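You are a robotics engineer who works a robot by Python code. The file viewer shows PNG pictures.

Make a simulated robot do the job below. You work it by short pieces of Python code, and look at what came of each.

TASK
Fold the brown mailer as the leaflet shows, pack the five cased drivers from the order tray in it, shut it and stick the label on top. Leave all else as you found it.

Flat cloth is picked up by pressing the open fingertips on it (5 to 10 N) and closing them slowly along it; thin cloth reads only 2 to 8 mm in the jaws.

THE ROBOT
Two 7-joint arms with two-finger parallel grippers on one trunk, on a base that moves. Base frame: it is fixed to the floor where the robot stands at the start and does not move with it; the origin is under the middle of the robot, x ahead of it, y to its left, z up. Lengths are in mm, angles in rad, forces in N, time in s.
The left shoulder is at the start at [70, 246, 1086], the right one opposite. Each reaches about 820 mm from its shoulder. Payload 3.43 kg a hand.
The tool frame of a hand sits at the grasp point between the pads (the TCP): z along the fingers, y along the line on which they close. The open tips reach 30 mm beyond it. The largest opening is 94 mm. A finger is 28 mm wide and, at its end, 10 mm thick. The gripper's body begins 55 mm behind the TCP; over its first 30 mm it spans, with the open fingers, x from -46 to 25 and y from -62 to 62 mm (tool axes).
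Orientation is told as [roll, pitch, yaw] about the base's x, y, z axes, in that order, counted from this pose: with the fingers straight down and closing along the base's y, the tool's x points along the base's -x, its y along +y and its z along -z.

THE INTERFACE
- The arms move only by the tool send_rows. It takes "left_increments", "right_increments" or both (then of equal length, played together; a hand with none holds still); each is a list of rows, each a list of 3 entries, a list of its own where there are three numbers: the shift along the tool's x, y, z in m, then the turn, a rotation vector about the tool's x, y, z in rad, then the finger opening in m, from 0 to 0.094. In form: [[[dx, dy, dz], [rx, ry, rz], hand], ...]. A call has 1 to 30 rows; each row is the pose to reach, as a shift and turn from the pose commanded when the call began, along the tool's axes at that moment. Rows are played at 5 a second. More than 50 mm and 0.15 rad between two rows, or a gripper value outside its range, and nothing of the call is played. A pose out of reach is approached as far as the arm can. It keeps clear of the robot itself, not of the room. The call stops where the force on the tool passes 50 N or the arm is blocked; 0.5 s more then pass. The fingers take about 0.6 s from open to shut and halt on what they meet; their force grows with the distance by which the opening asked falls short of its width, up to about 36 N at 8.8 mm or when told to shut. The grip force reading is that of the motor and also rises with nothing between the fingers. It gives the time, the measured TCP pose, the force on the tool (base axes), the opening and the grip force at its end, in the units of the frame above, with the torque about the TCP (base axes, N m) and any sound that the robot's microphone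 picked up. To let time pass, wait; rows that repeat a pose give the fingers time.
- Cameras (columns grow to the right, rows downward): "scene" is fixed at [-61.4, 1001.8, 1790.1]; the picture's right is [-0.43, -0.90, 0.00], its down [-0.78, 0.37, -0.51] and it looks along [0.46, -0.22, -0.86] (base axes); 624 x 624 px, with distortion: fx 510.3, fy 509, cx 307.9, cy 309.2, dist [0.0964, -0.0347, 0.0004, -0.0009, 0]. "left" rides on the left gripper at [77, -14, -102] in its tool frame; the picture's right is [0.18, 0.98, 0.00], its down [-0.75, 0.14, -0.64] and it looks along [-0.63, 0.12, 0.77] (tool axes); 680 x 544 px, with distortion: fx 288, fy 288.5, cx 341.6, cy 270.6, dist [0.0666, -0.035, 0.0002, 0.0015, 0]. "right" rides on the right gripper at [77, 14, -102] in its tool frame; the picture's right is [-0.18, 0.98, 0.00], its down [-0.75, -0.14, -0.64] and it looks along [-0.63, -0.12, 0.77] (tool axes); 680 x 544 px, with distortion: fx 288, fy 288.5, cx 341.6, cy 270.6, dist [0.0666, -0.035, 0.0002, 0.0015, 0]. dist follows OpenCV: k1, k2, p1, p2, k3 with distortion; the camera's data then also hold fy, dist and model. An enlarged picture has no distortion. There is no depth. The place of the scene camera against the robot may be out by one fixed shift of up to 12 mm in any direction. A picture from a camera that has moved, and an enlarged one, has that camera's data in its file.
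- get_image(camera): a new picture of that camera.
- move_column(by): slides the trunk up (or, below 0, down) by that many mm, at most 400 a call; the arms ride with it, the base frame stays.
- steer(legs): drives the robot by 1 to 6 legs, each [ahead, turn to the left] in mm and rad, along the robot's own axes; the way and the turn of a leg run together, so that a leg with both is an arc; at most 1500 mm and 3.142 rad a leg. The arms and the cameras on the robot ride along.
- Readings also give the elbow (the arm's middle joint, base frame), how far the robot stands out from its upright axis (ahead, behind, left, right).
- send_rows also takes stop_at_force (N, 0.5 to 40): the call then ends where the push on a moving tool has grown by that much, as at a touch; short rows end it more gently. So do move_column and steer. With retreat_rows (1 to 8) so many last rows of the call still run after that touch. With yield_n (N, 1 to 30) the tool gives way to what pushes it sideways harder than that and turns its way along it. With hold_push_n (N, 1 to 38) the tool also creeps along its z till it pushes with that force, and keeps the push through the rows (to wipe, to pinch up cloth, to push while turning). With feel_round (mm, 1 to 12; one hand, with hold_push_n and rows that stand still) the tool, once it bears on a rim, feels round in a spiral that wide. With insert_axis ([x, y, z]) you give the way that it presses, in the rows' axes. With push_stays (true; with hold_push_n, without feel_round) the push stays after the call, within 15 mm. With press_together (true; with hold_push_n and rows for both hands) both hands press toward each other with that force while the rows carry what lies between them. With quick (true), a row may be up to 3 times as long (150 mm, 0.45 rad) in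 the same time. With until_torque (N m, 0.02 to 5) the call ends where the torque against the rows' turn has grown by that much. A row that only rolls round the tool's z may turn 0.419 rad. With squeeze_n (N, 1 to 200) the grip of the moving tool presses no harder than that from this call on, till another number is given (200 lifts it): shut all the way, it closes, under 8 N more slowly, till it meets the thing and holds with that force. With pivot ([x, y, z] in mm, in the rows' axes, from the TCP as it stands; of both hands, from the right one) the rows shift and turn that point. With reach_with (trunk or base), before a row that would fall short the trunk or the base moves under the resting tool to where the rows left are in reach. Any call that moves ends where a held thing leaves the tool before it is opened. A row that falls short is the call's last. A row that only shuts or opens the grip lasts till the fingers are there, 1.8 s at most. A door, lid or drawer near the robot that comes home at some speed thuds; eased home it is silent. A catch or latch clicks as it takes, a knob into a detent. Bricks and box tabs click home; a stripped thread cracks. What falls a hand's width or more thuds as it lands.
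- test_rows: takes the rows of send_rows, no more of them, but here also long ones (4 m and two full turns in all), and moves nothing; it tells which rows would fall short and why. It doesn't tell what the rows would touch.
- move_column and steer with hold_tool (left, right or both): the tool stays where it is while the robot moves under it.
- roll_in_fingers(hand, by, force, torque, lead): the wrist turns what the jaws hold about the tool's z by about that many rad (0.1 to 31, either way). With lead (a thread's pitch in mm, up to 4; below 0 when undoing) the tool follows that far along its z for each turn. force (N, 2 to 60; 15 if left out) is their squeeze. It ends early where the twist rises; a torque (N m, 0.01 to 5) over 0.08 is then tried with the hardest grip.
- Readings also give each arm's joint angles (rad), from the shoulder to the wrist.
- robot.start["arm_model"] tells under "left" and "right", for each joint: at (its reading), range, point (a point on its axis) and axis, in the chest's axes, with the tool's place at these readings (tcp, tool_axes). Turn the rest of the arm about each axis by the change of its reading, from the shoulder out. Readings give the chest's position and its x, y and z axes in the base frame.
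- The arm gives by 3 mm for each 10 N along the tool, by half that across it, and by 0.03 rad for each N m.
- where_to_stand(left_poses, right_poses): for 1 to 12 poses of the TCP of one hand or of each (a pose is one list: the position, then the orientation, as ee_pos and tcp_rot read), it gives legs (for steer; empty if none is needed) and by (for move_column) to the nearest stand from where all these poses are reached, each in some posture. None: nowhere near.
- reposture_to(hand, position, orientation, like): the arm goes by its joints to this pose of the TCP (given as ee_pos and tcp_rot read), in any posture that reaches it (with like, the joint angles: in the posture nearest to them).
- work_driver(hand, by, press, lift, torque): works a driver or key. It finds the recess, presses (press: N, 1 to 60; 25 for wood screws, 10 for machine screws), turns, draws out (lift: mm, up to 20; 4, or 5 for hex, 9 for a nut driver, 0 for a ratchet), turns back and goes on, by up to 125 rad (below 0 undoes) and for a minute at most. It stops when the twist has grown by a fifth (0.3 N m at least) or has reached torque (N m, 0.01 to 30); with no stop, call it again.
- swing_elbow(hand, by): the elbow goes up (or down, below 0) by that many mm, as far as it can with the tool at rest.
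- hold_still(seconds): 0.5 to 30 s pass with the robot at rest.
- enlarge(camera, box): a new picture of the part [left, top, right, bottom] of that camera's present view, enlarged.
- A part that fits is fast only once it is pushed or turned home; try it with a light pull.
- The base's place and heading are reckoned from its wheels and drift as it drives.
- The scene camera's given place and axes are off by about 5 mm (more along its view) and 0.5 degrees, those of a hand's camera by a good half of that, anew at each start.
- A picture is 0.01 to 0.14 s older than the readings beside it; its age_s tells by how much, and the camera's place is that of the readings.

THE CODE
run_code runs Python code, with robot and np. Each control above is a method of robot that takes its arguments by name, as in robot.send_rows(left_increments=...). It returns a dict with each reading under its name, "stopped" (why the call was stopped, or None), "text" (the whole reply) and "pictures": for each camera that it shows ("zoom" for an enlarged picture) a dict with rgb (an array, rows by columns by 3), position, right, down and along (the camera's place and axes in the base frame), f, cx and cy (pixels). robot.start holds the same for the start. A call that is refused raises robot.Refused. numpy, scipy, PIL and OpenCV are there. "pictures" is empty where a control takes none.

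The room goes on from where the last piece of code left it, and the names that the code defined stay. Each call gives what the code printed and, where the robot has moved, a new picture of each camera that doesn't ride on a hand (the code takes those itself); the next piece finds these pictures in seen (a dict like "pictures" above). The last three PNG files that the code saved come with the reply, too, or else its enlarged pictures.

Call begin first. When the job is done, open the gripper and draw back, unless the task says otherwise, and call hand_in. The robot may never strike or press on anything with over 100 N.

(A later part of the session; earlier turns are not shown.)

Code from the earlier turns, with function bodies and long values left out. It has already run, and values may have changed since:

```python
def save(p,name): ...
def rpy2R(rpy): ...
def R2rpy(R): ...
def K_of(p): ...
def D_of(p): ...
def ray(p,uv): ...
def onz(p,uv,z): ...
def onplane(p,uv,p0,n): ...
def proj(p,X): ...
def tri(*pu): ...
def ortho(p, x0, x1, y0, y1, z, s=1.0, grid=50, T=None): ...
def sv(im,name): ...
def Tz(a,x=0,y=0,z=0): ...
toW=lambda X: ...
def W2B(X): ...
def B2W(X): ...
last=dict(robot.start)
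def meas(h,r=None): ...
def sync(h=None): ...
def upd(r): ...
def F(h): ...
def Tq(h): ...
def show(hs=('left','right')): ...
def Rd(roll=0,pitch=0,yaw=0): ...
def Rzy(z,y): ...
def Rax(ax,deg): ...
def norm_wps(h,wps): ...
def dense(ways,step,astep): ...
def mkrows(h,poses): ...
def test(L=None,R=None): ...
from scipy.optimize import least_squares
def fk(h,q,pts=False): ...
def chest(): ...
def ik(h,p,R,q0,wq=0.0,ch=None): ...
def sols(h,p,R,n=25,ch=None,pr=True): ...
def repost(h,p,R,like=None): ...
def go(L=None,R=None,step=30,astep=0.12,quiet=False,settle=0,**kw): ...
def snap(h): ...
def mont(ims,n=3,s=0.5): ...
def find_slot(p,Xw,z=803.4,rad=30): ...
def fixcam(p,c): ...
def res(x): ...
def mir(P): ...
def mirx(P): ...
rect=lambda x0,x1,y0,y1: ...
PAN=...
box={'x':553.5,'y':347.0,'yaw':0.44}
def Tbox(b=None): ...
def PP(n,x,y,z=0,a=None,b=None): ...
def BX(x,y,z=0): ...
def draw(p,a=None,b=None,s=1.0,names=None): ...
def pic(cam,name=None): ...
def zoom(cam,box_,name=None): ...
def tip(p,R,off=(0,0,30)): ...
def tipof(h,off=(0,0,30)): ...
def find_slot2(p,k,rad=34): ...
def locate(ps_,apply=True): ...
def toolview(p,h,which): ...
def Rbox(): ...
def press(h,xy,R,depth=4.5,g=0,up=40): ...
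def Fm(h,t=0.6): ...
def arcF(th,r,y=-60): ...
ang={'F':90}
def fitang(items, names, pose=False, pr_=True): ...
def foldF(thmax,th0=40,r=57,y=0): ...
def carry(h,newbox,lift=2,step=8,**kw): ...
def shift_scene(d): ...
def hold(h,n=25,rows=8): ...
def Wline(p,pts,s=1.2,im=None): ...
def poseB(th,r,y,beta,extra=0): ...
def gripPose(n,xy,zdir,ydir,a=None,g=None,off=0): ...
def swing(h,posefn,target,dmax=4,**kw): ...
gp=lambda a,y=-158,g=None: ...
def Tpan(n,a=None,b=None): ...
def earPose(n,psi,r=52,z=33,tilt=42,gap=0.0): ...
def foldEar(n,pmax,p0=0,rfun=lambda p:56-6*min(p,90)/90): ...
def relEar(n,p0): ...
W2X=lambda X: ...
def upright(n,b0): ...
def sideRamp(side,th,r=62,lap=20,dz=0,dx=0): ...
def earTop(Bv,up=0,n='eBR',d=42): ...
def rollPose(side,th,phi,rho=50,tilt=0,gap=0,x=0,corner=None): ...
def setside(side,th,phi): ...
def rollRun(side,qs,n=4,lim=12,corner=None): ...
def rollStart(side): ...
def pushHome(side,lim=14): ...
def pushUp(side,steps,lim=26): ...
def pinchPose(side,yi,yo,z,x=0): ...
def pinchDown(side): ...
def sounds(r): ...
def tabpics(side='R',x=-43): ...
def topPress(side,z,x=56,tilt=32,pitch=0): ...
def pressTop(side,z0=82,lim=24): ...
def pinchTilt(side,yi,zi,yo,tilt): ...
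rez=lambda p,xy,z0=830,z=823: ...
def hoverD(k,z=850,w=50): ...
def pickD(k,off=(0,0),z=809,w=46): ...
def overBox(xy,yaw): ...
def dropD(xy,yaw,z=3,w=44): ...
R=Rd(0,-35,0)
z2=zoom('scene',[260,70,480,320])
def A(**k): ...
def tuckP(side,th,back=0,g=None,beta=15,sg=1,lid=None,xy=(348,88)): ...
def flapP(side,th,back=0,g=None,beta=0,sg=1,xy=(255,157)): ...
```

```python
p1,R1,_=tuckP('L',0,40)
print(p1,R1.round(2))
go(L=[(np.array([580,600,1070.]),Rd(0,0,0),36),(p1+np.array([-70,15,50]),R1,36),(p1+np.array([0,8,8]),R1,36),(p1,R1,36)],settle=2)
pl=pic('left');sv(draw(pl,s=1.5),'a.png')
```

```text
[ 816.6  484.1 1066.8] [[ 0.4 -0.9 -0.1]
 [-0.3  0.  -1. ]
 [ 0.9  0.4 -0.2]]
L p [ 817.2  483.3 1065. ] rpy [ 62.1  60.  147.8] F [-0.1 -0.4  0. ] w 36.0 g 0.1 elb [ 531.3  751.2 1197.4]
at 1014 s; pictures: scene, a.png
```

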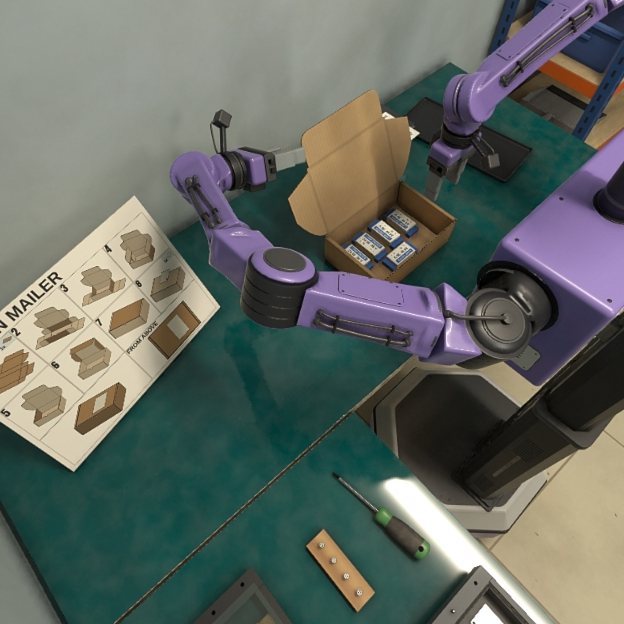

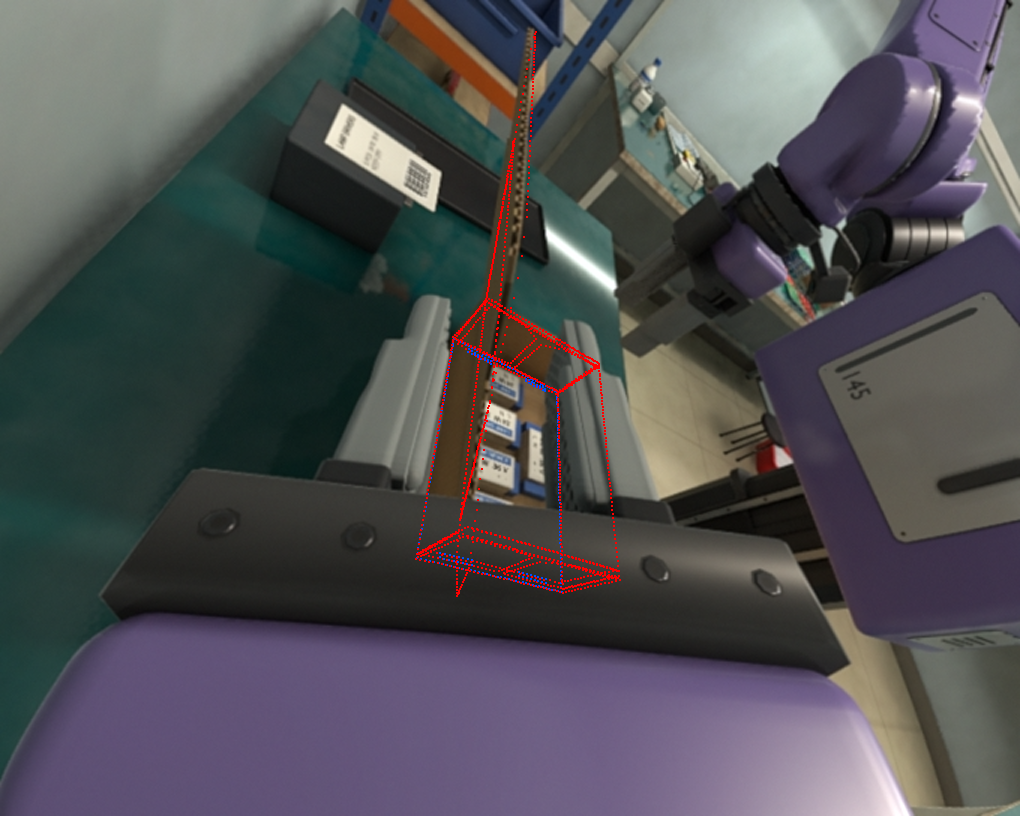

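```python
pl_lab=pl
go(L=tuckP('L',0,0,36),step=8,settle=1,stop_at_force=4)
go(L=(None,None,0),settle=4,squeeze_n=200)
print(F('left'),Tq('left'))
ang['tuck']=0
swing('left',lambda a:tuckP('L',a['tuck']),{'tuck':25})
swing('left',lambda a:tuckP('L',a['tuck']),{'tuck':50})
pl=pic('left');sv(draw(pl,s=1.5),'a.png')
z2=zoom('scene',[260,70,480,320]);sv(draw(z2),'b.png')
```

```text
L p [ 811.2  444.8 1054. ] rpy [ 62.1  60.  147.7] F [ 0.6 -0.8  0.3] w 36.0 g 0.1 elb [ 535.7  738.7 1201.6]
L p [ 811.3  444.7 1053.8] rpy [ 62.   59.8 147.7] F [ 0.2 -0.9  0.1] w 4.9 g 36.2 elb [ 535.7  738.7 1201.6]
[ 0.2 -0.9  0.1] [-0.  -0.1 -0. ]
{'tuck': 25} F [-1.6 -0.7  2.9] T [-0.16, 0.32, -0.17] w 1.8 other [ 0.2  0.5 -1.1]
{'tuck': 50} F [0.7 0.9 5.2] T [-0.06, 0.22, -0.1] w 1.8 other [-0.5  0.1 -0.5]
at 1021 s; pictures: scene, a.png, b.png
```

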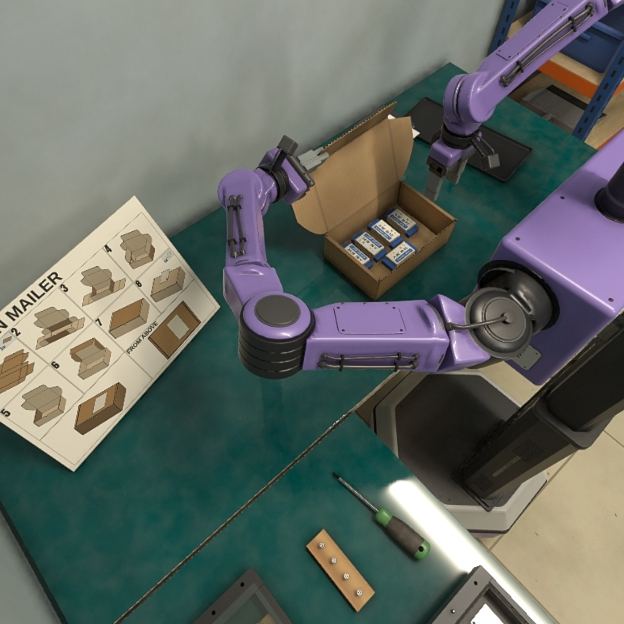

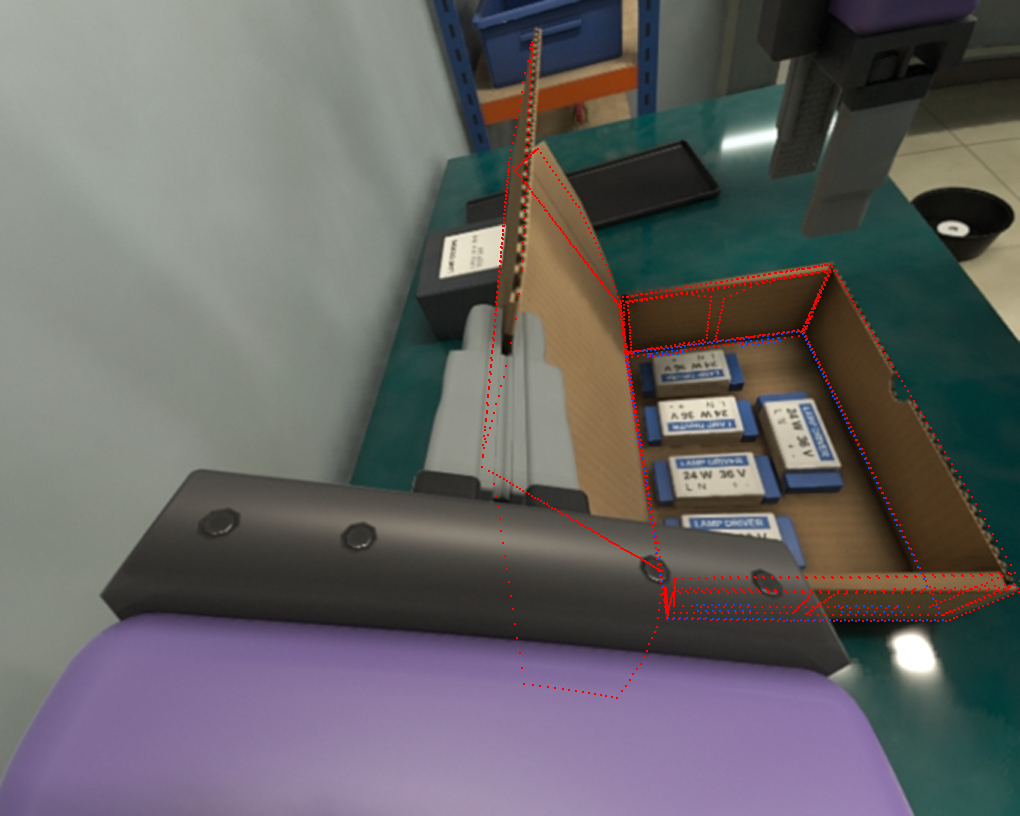

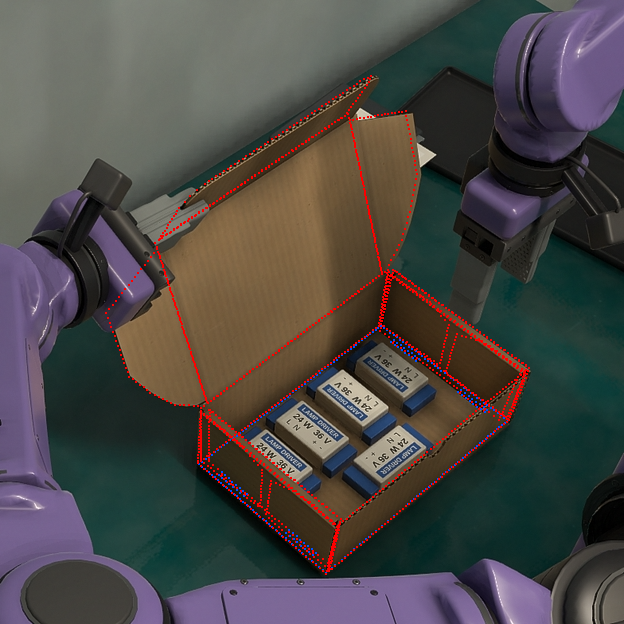

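```python
tf=lambda a:tuckP('L',a['tuck'])
swing('left',tf,{'tuck':75})
swing('left',tf,{'tuck':90})
swing('left',tf,{'tuck':102})
pl=pic('left');sv(draw(pl,s=1.5),'a.png')
z2=zoom('scene',[260,70,480,320]);sv(draw(z2),'b.png')
```

```text
{'tuck': 75} F [ 0.3 -0.6  4.4] T [-0.1, 0.16, -0.09] w 1.8 other [-0.2  1.  -0.7]
{'tuck': 90} F [ 1.8 -0.3  6.6] T [-0.06, -0.06, -0.26] w 1.8 other [ 0.2 -0.3 -0.2]
{'tuck': 102} F [1.7 0.7 6.1] T [-0.05, -0.06, -0.07] w 1.8 other [-0.1 -0.2 -0.2]
at 1026 s; pictures: scene, a.png, b.png
```

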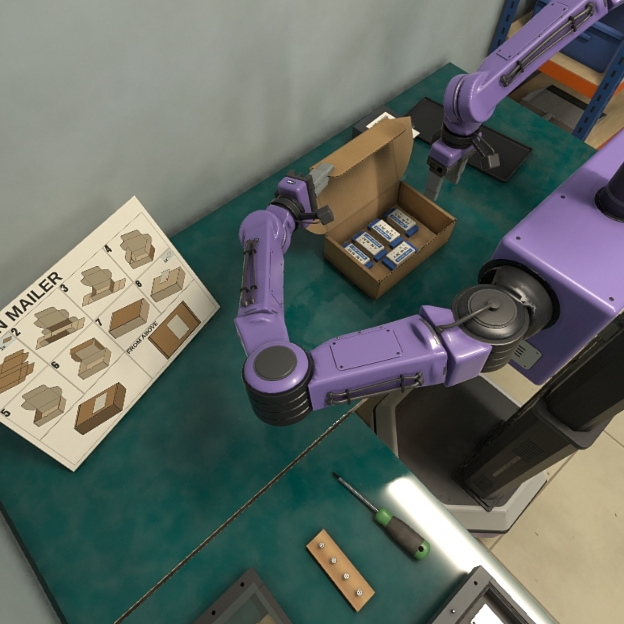

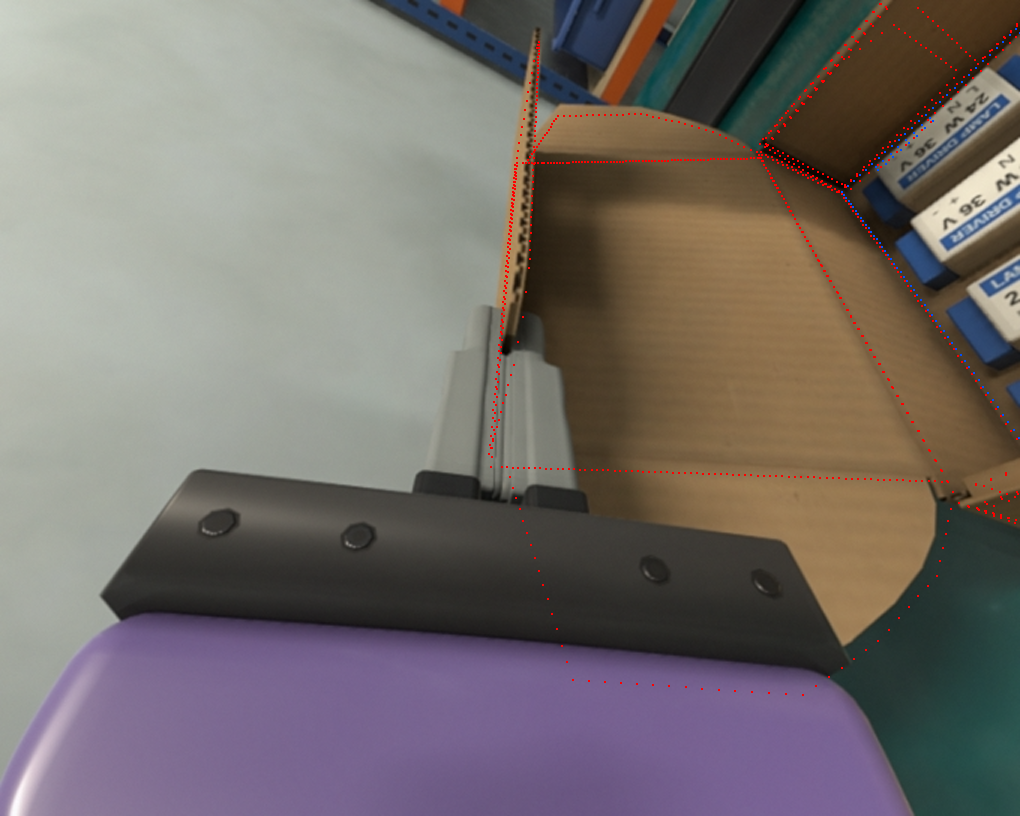

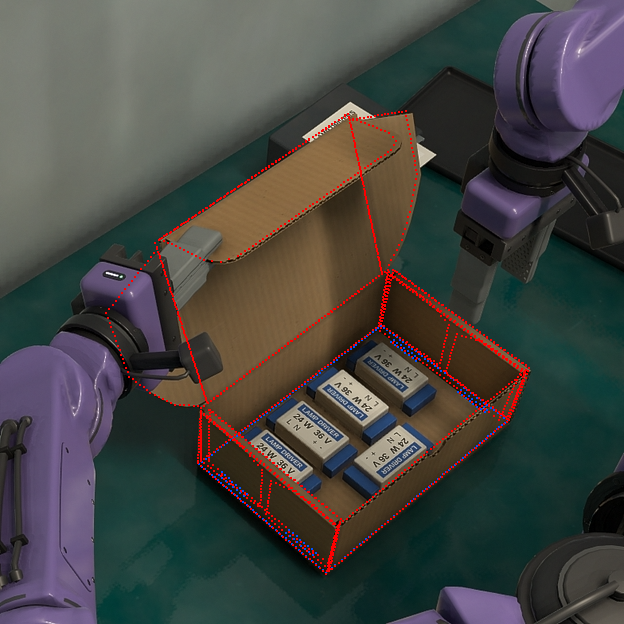

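```python
swing('left',tf,{'tuck':80})
swing('left',tf,{'tuck':66})
p1,R1,_=flapP('R',0,45,None,10)
print(p1,R1.round(2))
go(R=[(np.array([620,130,1010.]),Rd(0,0,0),32),(p1+np.array([-60,-10,35]),R1,32),(p1,R1,32)],settle=2)
pr=pic('right');sv(draw(pr,s=1.5),'a.png')
```

```text
{'tuck': 80} F [2.6 0.1 3.9] T [-0.11, -0.08, -0.04] w 1.8 other [-0.4 -0.5  0.1]
{'tuck': 66} F [1.7 0.1 2.3] T [0.08, -0.11, -0.03] w 1.8 other [-0.  -0.1 -0.1]
[770.2  98.  978.6] [[ 0.4  0.9 -0.1]
 [ 0.2 -0.   1. ]
 [ 0.9 -0.4 -0.2]]
R p [771.7  98.2 978.3] rpy [ -71.2   62.2 -159.5] F [ 1.9 -0.9  0.1] w 31.5 g 0.0 elb [ 505.8 -141.6 1188.4]
at 1034 s; pictures: scene, a.png
```

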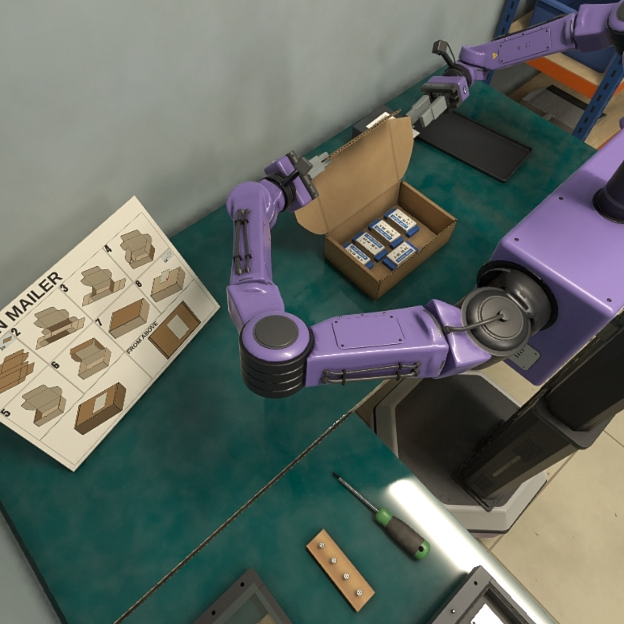

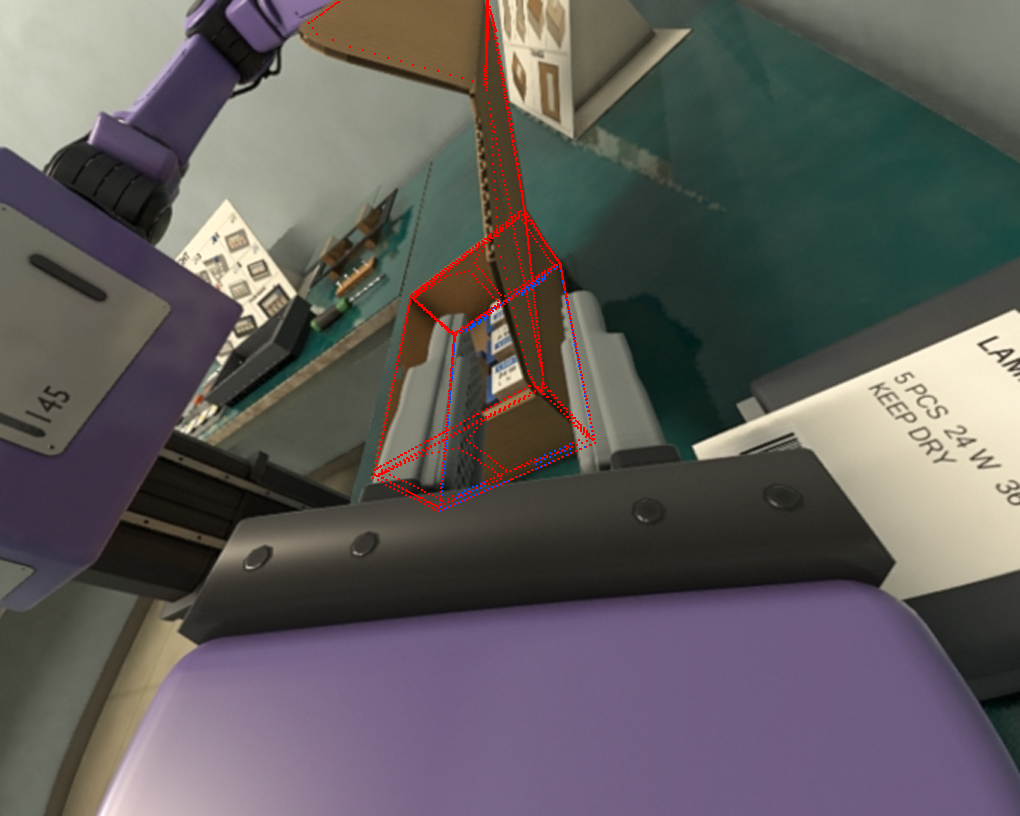

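```python
pr_lab=pr
ang['dR']=3
rf=lambda a:flapP('R',a['dR'],0,None,10,xy=(255,160))
go(R=[flapP('R',3,25,32,10),flapP('R',3,0,32,10,xy=(255,160))],step=8,settle=1,stop_at_force=4)
go(R=(None,None,0),settle=4,squeeze_n=200)
print(F('right'),Tq('right'),F('left'))
swing('right',rf,{'dR':30})
swing('right',rf,{'dR':60})
pr=pic('right');sv(draw(pr,s=1.5),'a.png')
z2=zoom('scene',[260,70,480,320]);sv(draw(z2),'b.png')
```

```text
R p [765.9 138.7 973.3] rpy [ -68.1   61.8 -159.5] F [0.1 0.1 0.1] w 31.5 g 0.1 elb [ 510.1 -137.  1198.2]
R p [765.6 139.3 973.6] rpy [ -68.1   62.1 -159.1] F [-2.1  1.3  2.2] w 2.2 g 36.0 elb [ 508.2 -135.9 1201.3]
[-2.1  1.3  2.2] [ 0.1 -0.2  0.2] [ 1.5 -0.9 -2.3]
{'dR': 30} F [-0.1  2.3  1. ] T [-0.01, -0.39, 0.12] w 2.2 other [ 1.2 -1.5 -3.4]
{'dR': 60} F [ 0.7 -2.   0. ] T [0.03, -0.41, -0.13] w 1.7 other [-0.2  2.2 -3.4]
at 1043 s; pictures: scene, a.png, b.png
```

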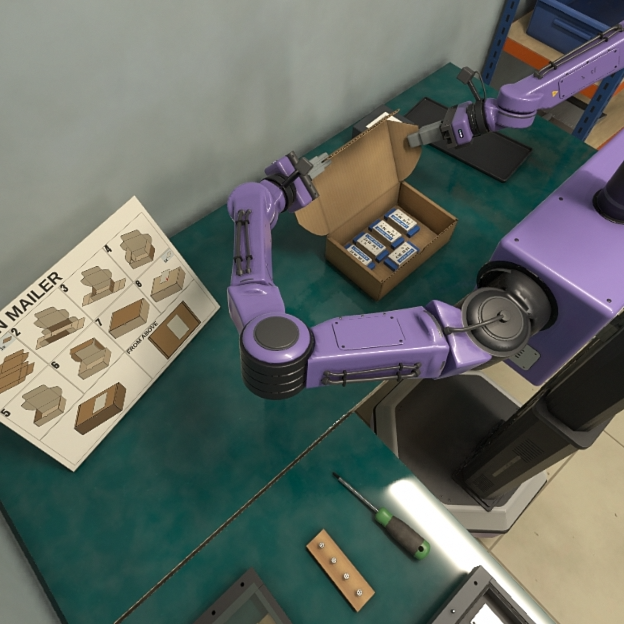

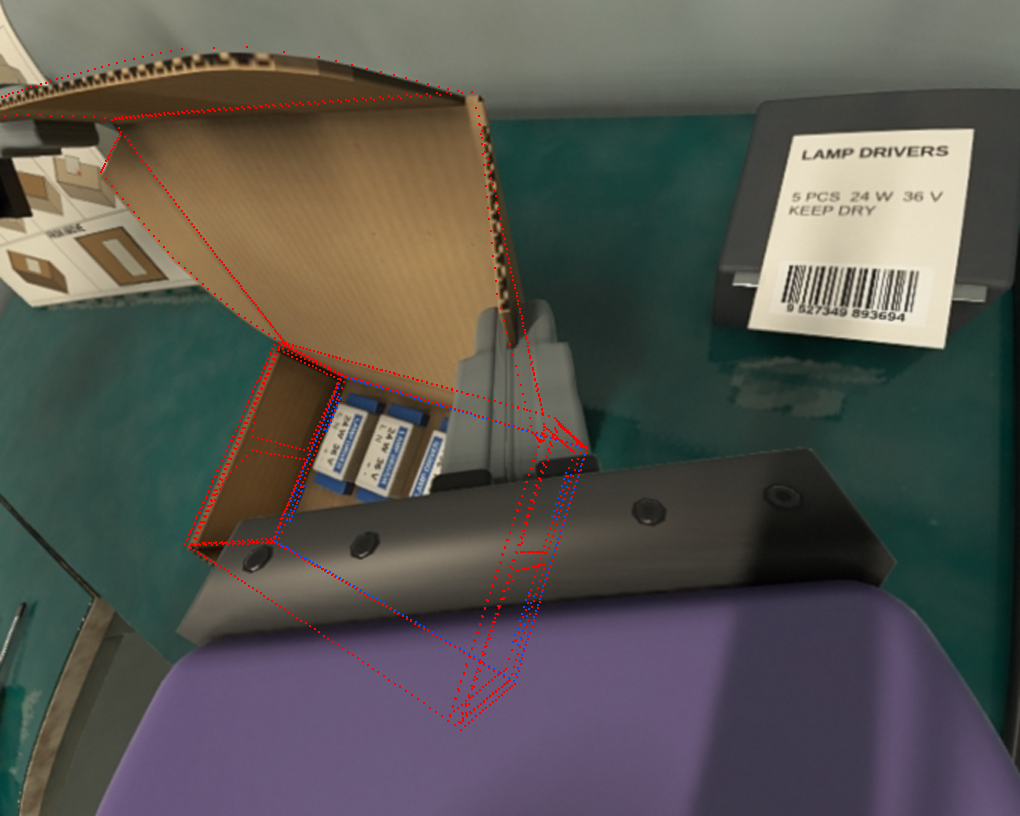

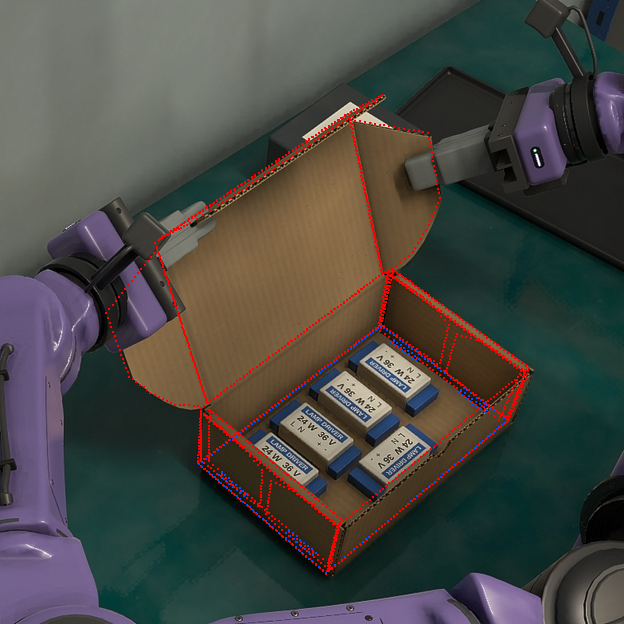

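```python
pr_lab2=pr
swing('right',rf,{'dR':90})
swing('right',rf,{'dR':110})
swing('right',rf,{'dR':124})
pr=pic('right');sv(draw(pr,s=1.5),'a.png')
z2=zoom('scene',[260,70,480,320]);sv(draw(z2),'b.png')
show()
```

```text
{'dR': 90} F [ 0.1 -3.   0.7] T [-0.05, -0.26, -0.11] w 1.7 other [ 0.5  3.3 -3.4]
{'dR': 110} F [ 0.7 -2.1  0.7] T [-0.13, -0.24, 0.0] w 1.7 other [-0.3  2.4 -2. ]
{'dR': 124} F [-1.6 -2.5 -0.4] T [-0.08, -0.1, -0.09] w 1.7 other [ 0.4  2.4 -2. ]
L p [ 767.   443.6 1050.6] rpy [-72.2  47.7  22.9] F [ 0.4  2.4 -2. ] w 1.8 g 36.5 elb [ 464.9  809.5 1172.2]
R p [712.9 254.4 998.4] rpy [ 25.6  55.4 169.2] F [-1.6 -2.5 -0.4] w 1.7 g 36.2 elb [ 547.8  111.  1313.4]
at 1048 s; pictures: scene, a.png, b.png
```

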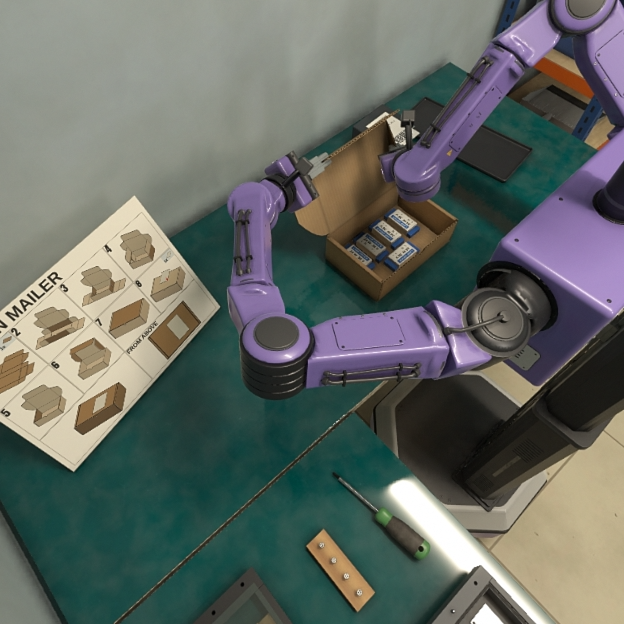

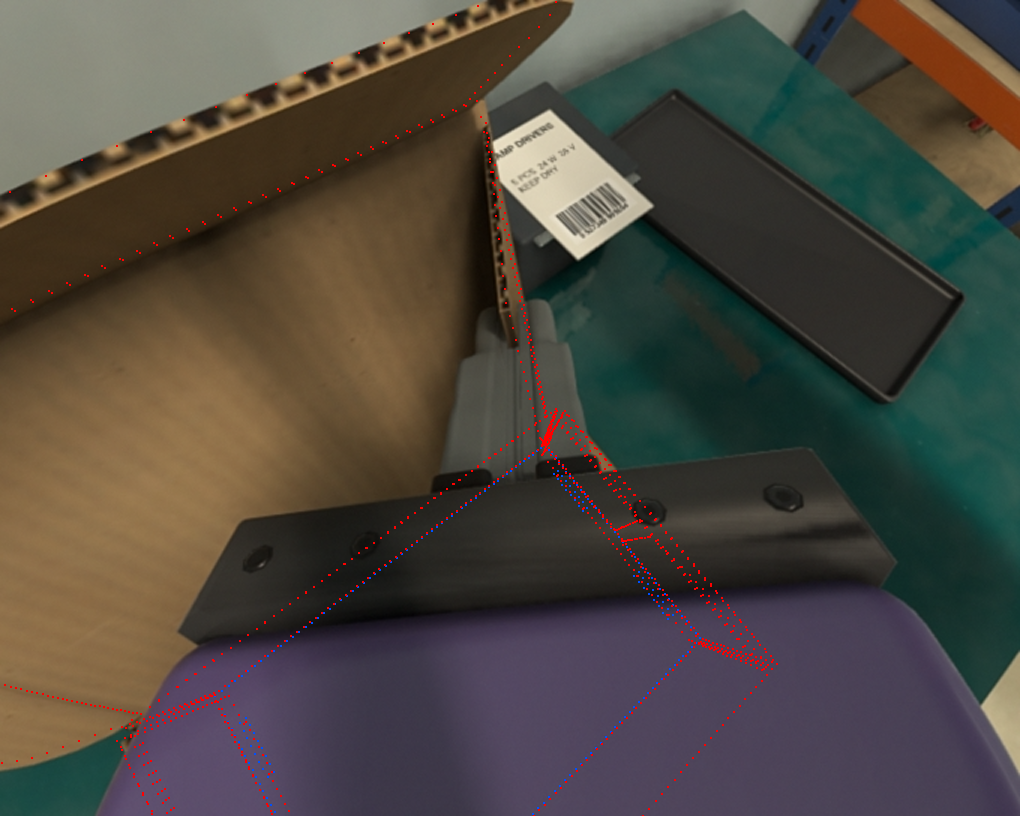

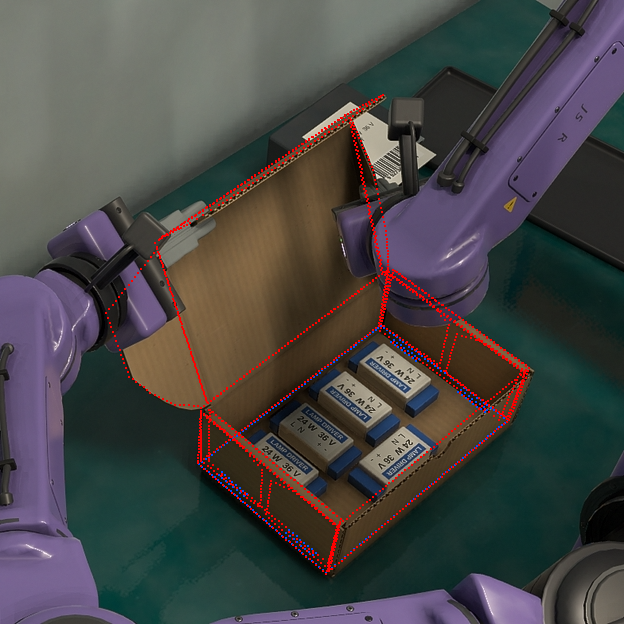

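```python
pr_lab3=pr
swing('right',rf,{'dR':88})
go(R=(None,None,30),settle=4)
pr=pic('right');sv(draw(pr,s=1.5),'a.png')
z=zoom('right',[270,40,410,260]);sv(draw(z),'b.png')
```

```text
{'dR': 88} F [ 0.  -3.2  0.2] T [-0.12, -0.23, -0.18] w 1.7 other [ 0.5  4.1 -1.1]
R p [ 701.8  211.3 1004. ] rpy [ -1.7  53.8 179.9] F [-0.6  0.1 -0.3] w 29.7 g 0.0 elb [ 510.7  -72.1 1303.3]
at 1052 s; pictures: scene, a.png, b.png
```

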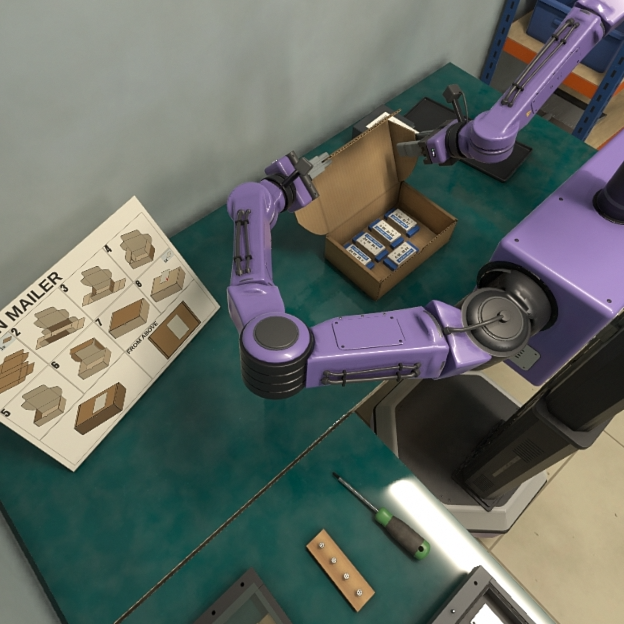

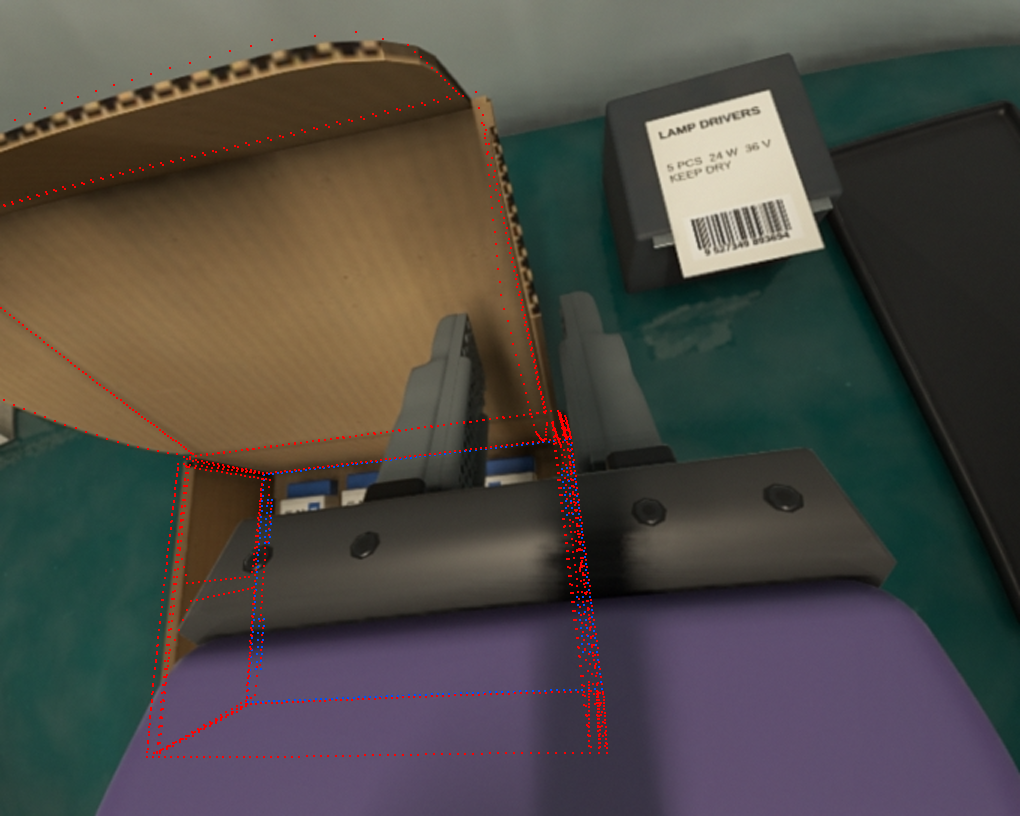

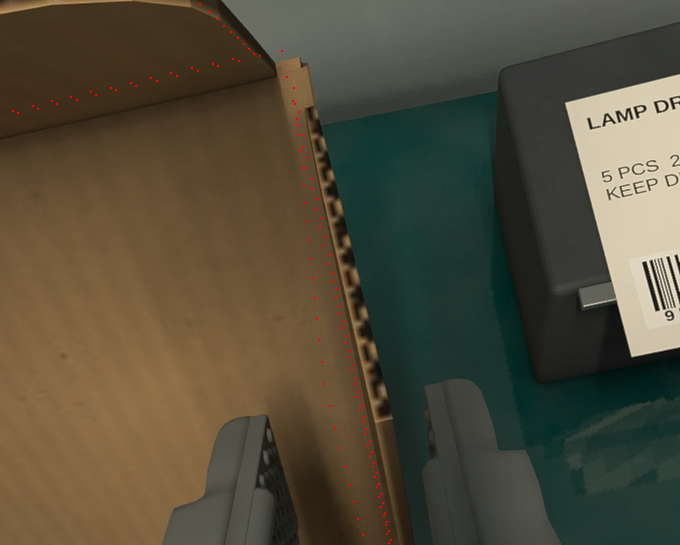

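```python
def angfit(p,items,names,dy=True):
    def f(v):
        a=dict(ang);a.update(zip(names,v));b=dict(box);b['y']+=v[-1]
        return np.concatenate([proj(p,W2B(PP(n,*xy,a=a,b=b)))[0]-np.array(uv) for uv,n,xy in items])
    s=least_squares(f,[ang.get(n,0) for n in names]+[0]);print(dict(zip(names+['dy'],s.x.round(1))),s.fun.round(1));return s.x
angfit(z,[((384,419),'dR',(286,-180)),((311,108),'dR',(308,-115.5))],['dR','lid'])
for n,xy in [('dR',(286,-180)),('dR',(308,-115.5)),('lid',(314,-115)),('dR',(225,-180))]: print(proj(z,W2B(PP(n,*xy))))
z2=zoom('scene',[330,90,450,210]);sv(draw(z2),'b.png');show()
```

```text
{'dR': np.float64(83.2), 'lid': np.float64(-19.8), 'dy': np.float64(-3.4)} [ 0.5  2.3 -1.7 -6.3]
[[323.3 383.5]]
[[293.   88.6]]
[[281.2  50.9]]
[[382.8 615. ]]
L p [ 765.8  444.1 1051.2] rpy [-72.8  48.1  21.9] F [-0.2  0.1 -1.6] w 1.8 g 36.4 elb [ 465.2  808.1 1169.6]
R p [ 701.8  211.3 1004. ] rpy [ -1.7  53.8 179.9] F [-0.6  0.1 -0.3] w 29.7 g 0.0 elb [ 510.7  -72.1 1303.3]
at 1052 s; pictures: b.png
```

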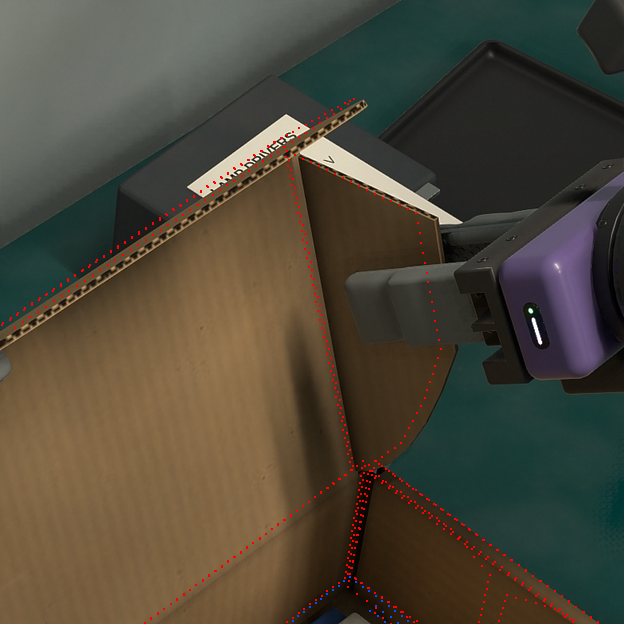

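```python
go(R=(None,None,0),settle=4,quiet=True)
swing('right',rf,{'dR':127.5})
swing('right',rf,{'dR':88})
go(R=(None,None,30),settle=4)
z=zoom('right',[270,40,410,260]);sv(draw(z),'b.png')
go(R=[flapP('R',88,50,32,10)],step=10,settle=1)
pr=pic('right');sv(draw(pr,s=1.5),'a.png')
```

```text
{'dR': 128} F [ 1.  -4.6  3.8] T [0.2, -0.04, -0.27] w 1.9 other [-1.   4.5 -2.5]
{'dR': 88} F [-1.3 -1.7  2.7] T [-0.13, -0.19, -0.05] w 1.9 other [ 0.5  1.  -1.9]
R p [ 700.7  209.7 1004.2] rpy [ -1.2  53.9 179.9] F [ 0.1  0.1 -0.3] w 29.8 g 0.1 elb [ 512.   -62.9 1305.8]
>> right hand out of reach, approached as far as the arm can: row 3 (row 3: joint 4 at its end (1 is at the shoulder); short by 5.0 mm and 0.0 rad)
R p [ 684.6  212.3 1018.4] rpy [ -1.1  53.9 180. ] F [0.6 0.  0.2] w 31.9 g 0.1 elb [ 502.7  -72.4 1315.4]
at 1062 s; pictures: scene, b.png, a.png
```

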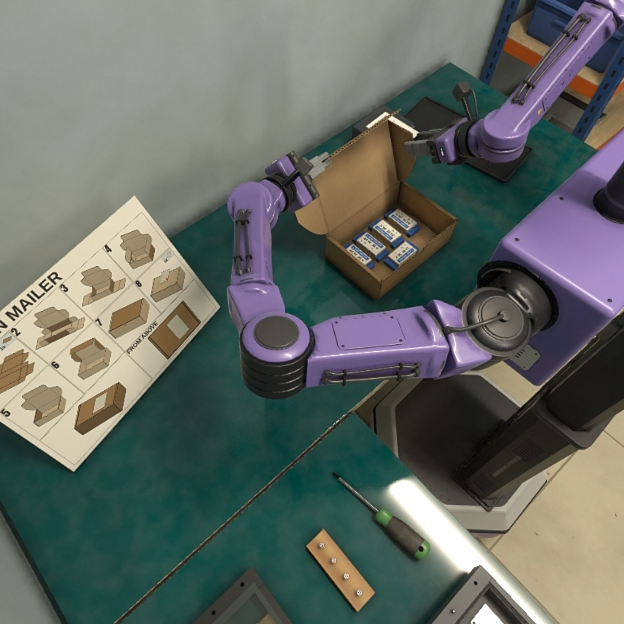

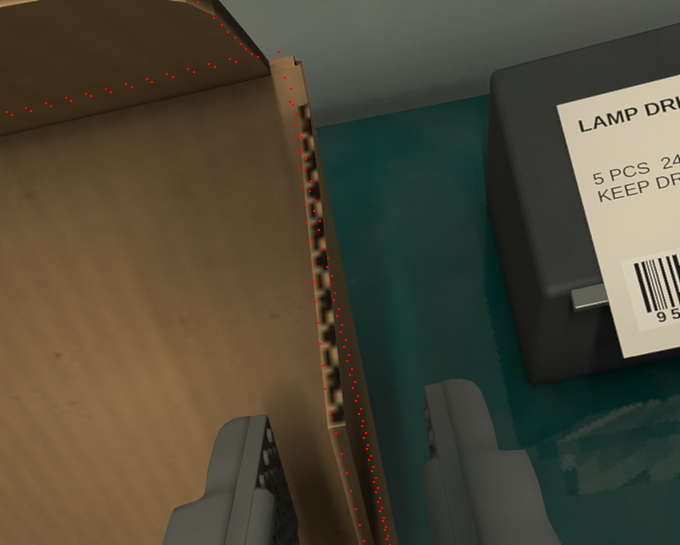

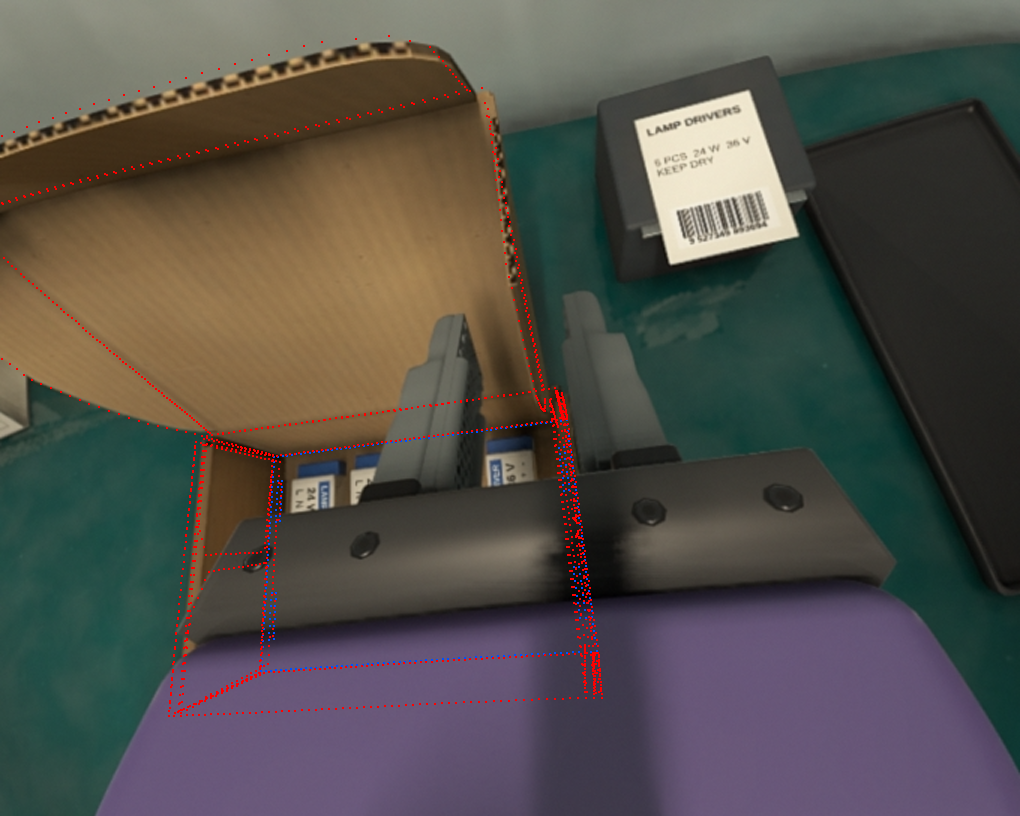

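```python
ang['dR']=88.5
t1=PP('dR',260,-205);Ra=flapP('R',62,0,None,10)[1]
pt,Rt,_=tuckP('R',66,45)
w=[(tip(t1,Ra),Ra,32),flapP('R',50,70,32,10),(pt+np.array([0,-25,0]),Rt,32),(pt,Rt,32)]
_=test(R=w)
```

```text
right hand would fall short: row 1, 2, 3, 4 (row 1: joint 4 at its end (1 is at the shoulder); short by 27.0 mm and 0.454 rad; another posture of the arm reaches the last pose; with reach_with the robot looks for a place from which the rows are in reach)
at 1062 s; pictures: scene
```

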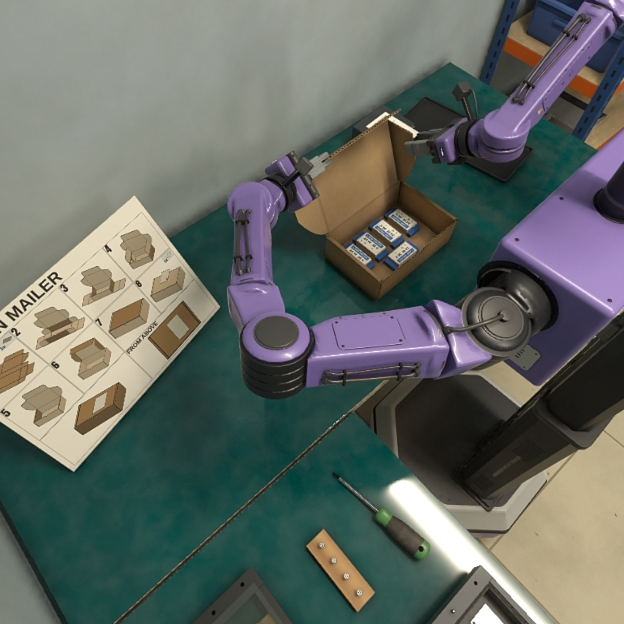

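```python
Ra=flapP('R',88,0,None,35)[1];t0=tipof('right');t1=PP('dR',256,-212);print(t0,t1)
Rb=flapP('R',45,0,None,40)[1]
w=[(tip(PP('dR',260,-186),Ra),Ra,32),(tip(t1,Ra),Ra,32),(tip(t1+np.array([10,-60,20]),Rb),Rb,32),(pt+np.array([-15,-35,10]),Rt,32),(pt,Rt,32)]
_=test(R=w);print(pt,Rt.round(2),[x[0].round() for x in w])
```

```text
[ 708.9  212.9 1000.7] [ 678.1  211.3 1010.7]
every row is in reach
[ 756.6  168.5 1061.7] [[-0.6  0.8  0.2]
 [ 0.3 -0.   1. ]
 [ 0.7  0.6 -0.2]] [array([ 689.,  211., 1029.]), array([ 664.,  211., 1037.]), array([ 682.,  135., 1055.]), array([ 742.,  134., 1072.]), array([ 757.,  169., 1062.])]
at 1062 s; pictures: scene
```

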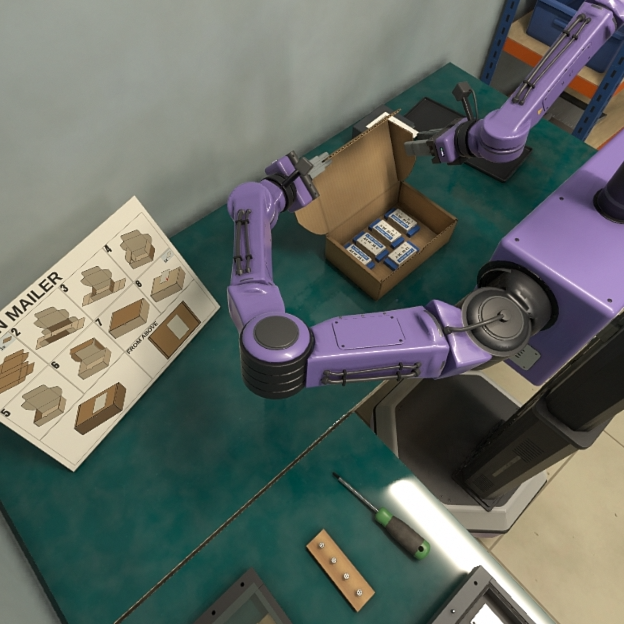

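```python
pt,Rt,_=tuckP('R',66,42,xy=(354,90))
w=w[:3]+[(pt+np.array([-15,-35,10]),Rt,22),(pt,Rt,22)]
go(R=w,step=20,settle=2)
pr=pic('right');sv(draw(pr,s=1.5),'a.png')
```

```text
R p [ 751.6  167.  1064.7] rpy [ 73.3  48.  -22.7] F [ 0.9  0.  -1. ] w 21.9 g 0.0 elb [ 438.5 -191.8 1157.3]
at 1068 s; pictures: scene, a.png
```

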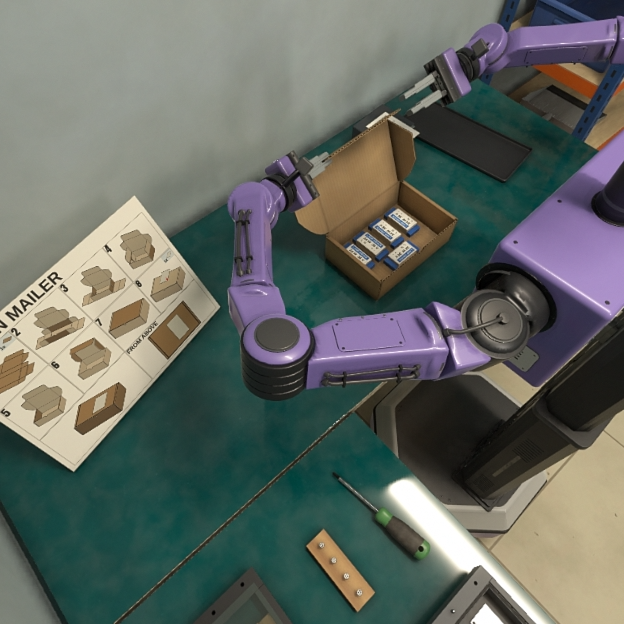

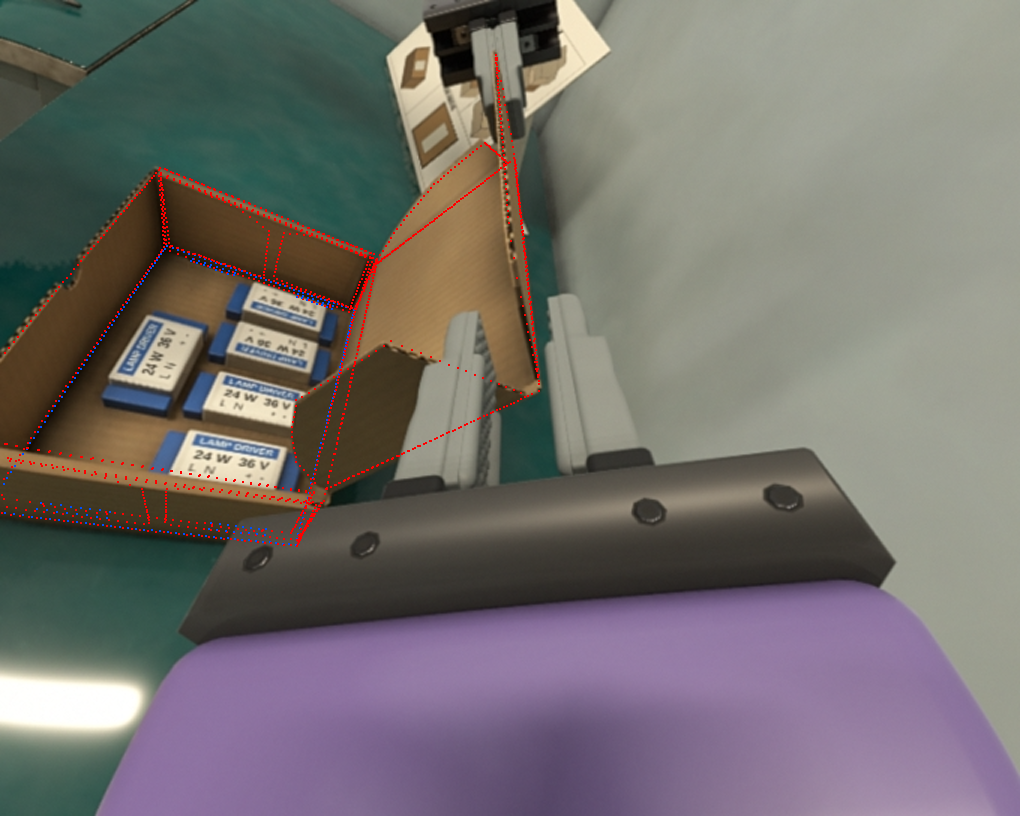

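```python
box['y']=328.5
go(R=tuckP('R',66,0,22,xy=(354,90)),step=8,settle=1,stop_at_force=4)
go(L=(None,None,20),settle=3,quiet=True)
go(R=(None,None,0),settle=4)
p1,R1,_=flapP('L',0,45,None,10)
w=[tuckP('L',66,50,24),tuckP('L',40,105,32),(p1+np.array([0,5,10]),R1,32),(p1,R1,32)]
print([tuple(x[0].round()) for x in w]);_=test(L=w)
print([ (x[0]-190*x[1][:,2]).round() for x in w])
_=test(L=w+[flapP('L',t,0,40,10) for t in (0,30,60,90,110,127)])
```

```text
R p [ 758.3  205.7 1057.7] rpy [ 73.2  48.1 -22.7] F [ 0.4  0.1 -0.4] w 21.9 g 0.0 elb [ 460.1 -177.8 1143.6]
R p [ 759.   206.7 1057.5] rpy [ 73.4  47.8 -22.6] F [1.1 0.4 2.5] w 1.7 g 36.3 elb [ 460.1 -177.8 1143.6]
[(np.float64(759.0), np.float64(493.0), np.float64(1063.0)), (np.float64(778.0), np.float64(546.0), np.float64(1087.0)), (np.float64(774.0), np.float64(563.0), np.float64(989.0)), (np.float64(774.0), np.float64(558.0), np.float64(979.0))]
every row is in reach
[array([ 729.,  677., 1100.]), array([ 767.,  729., 1135.]), array([ 790.,  750., 1018.]), array([ 790.,  745., 1008.])]
every row is in reach
at 1072 s; pictures: scene
```

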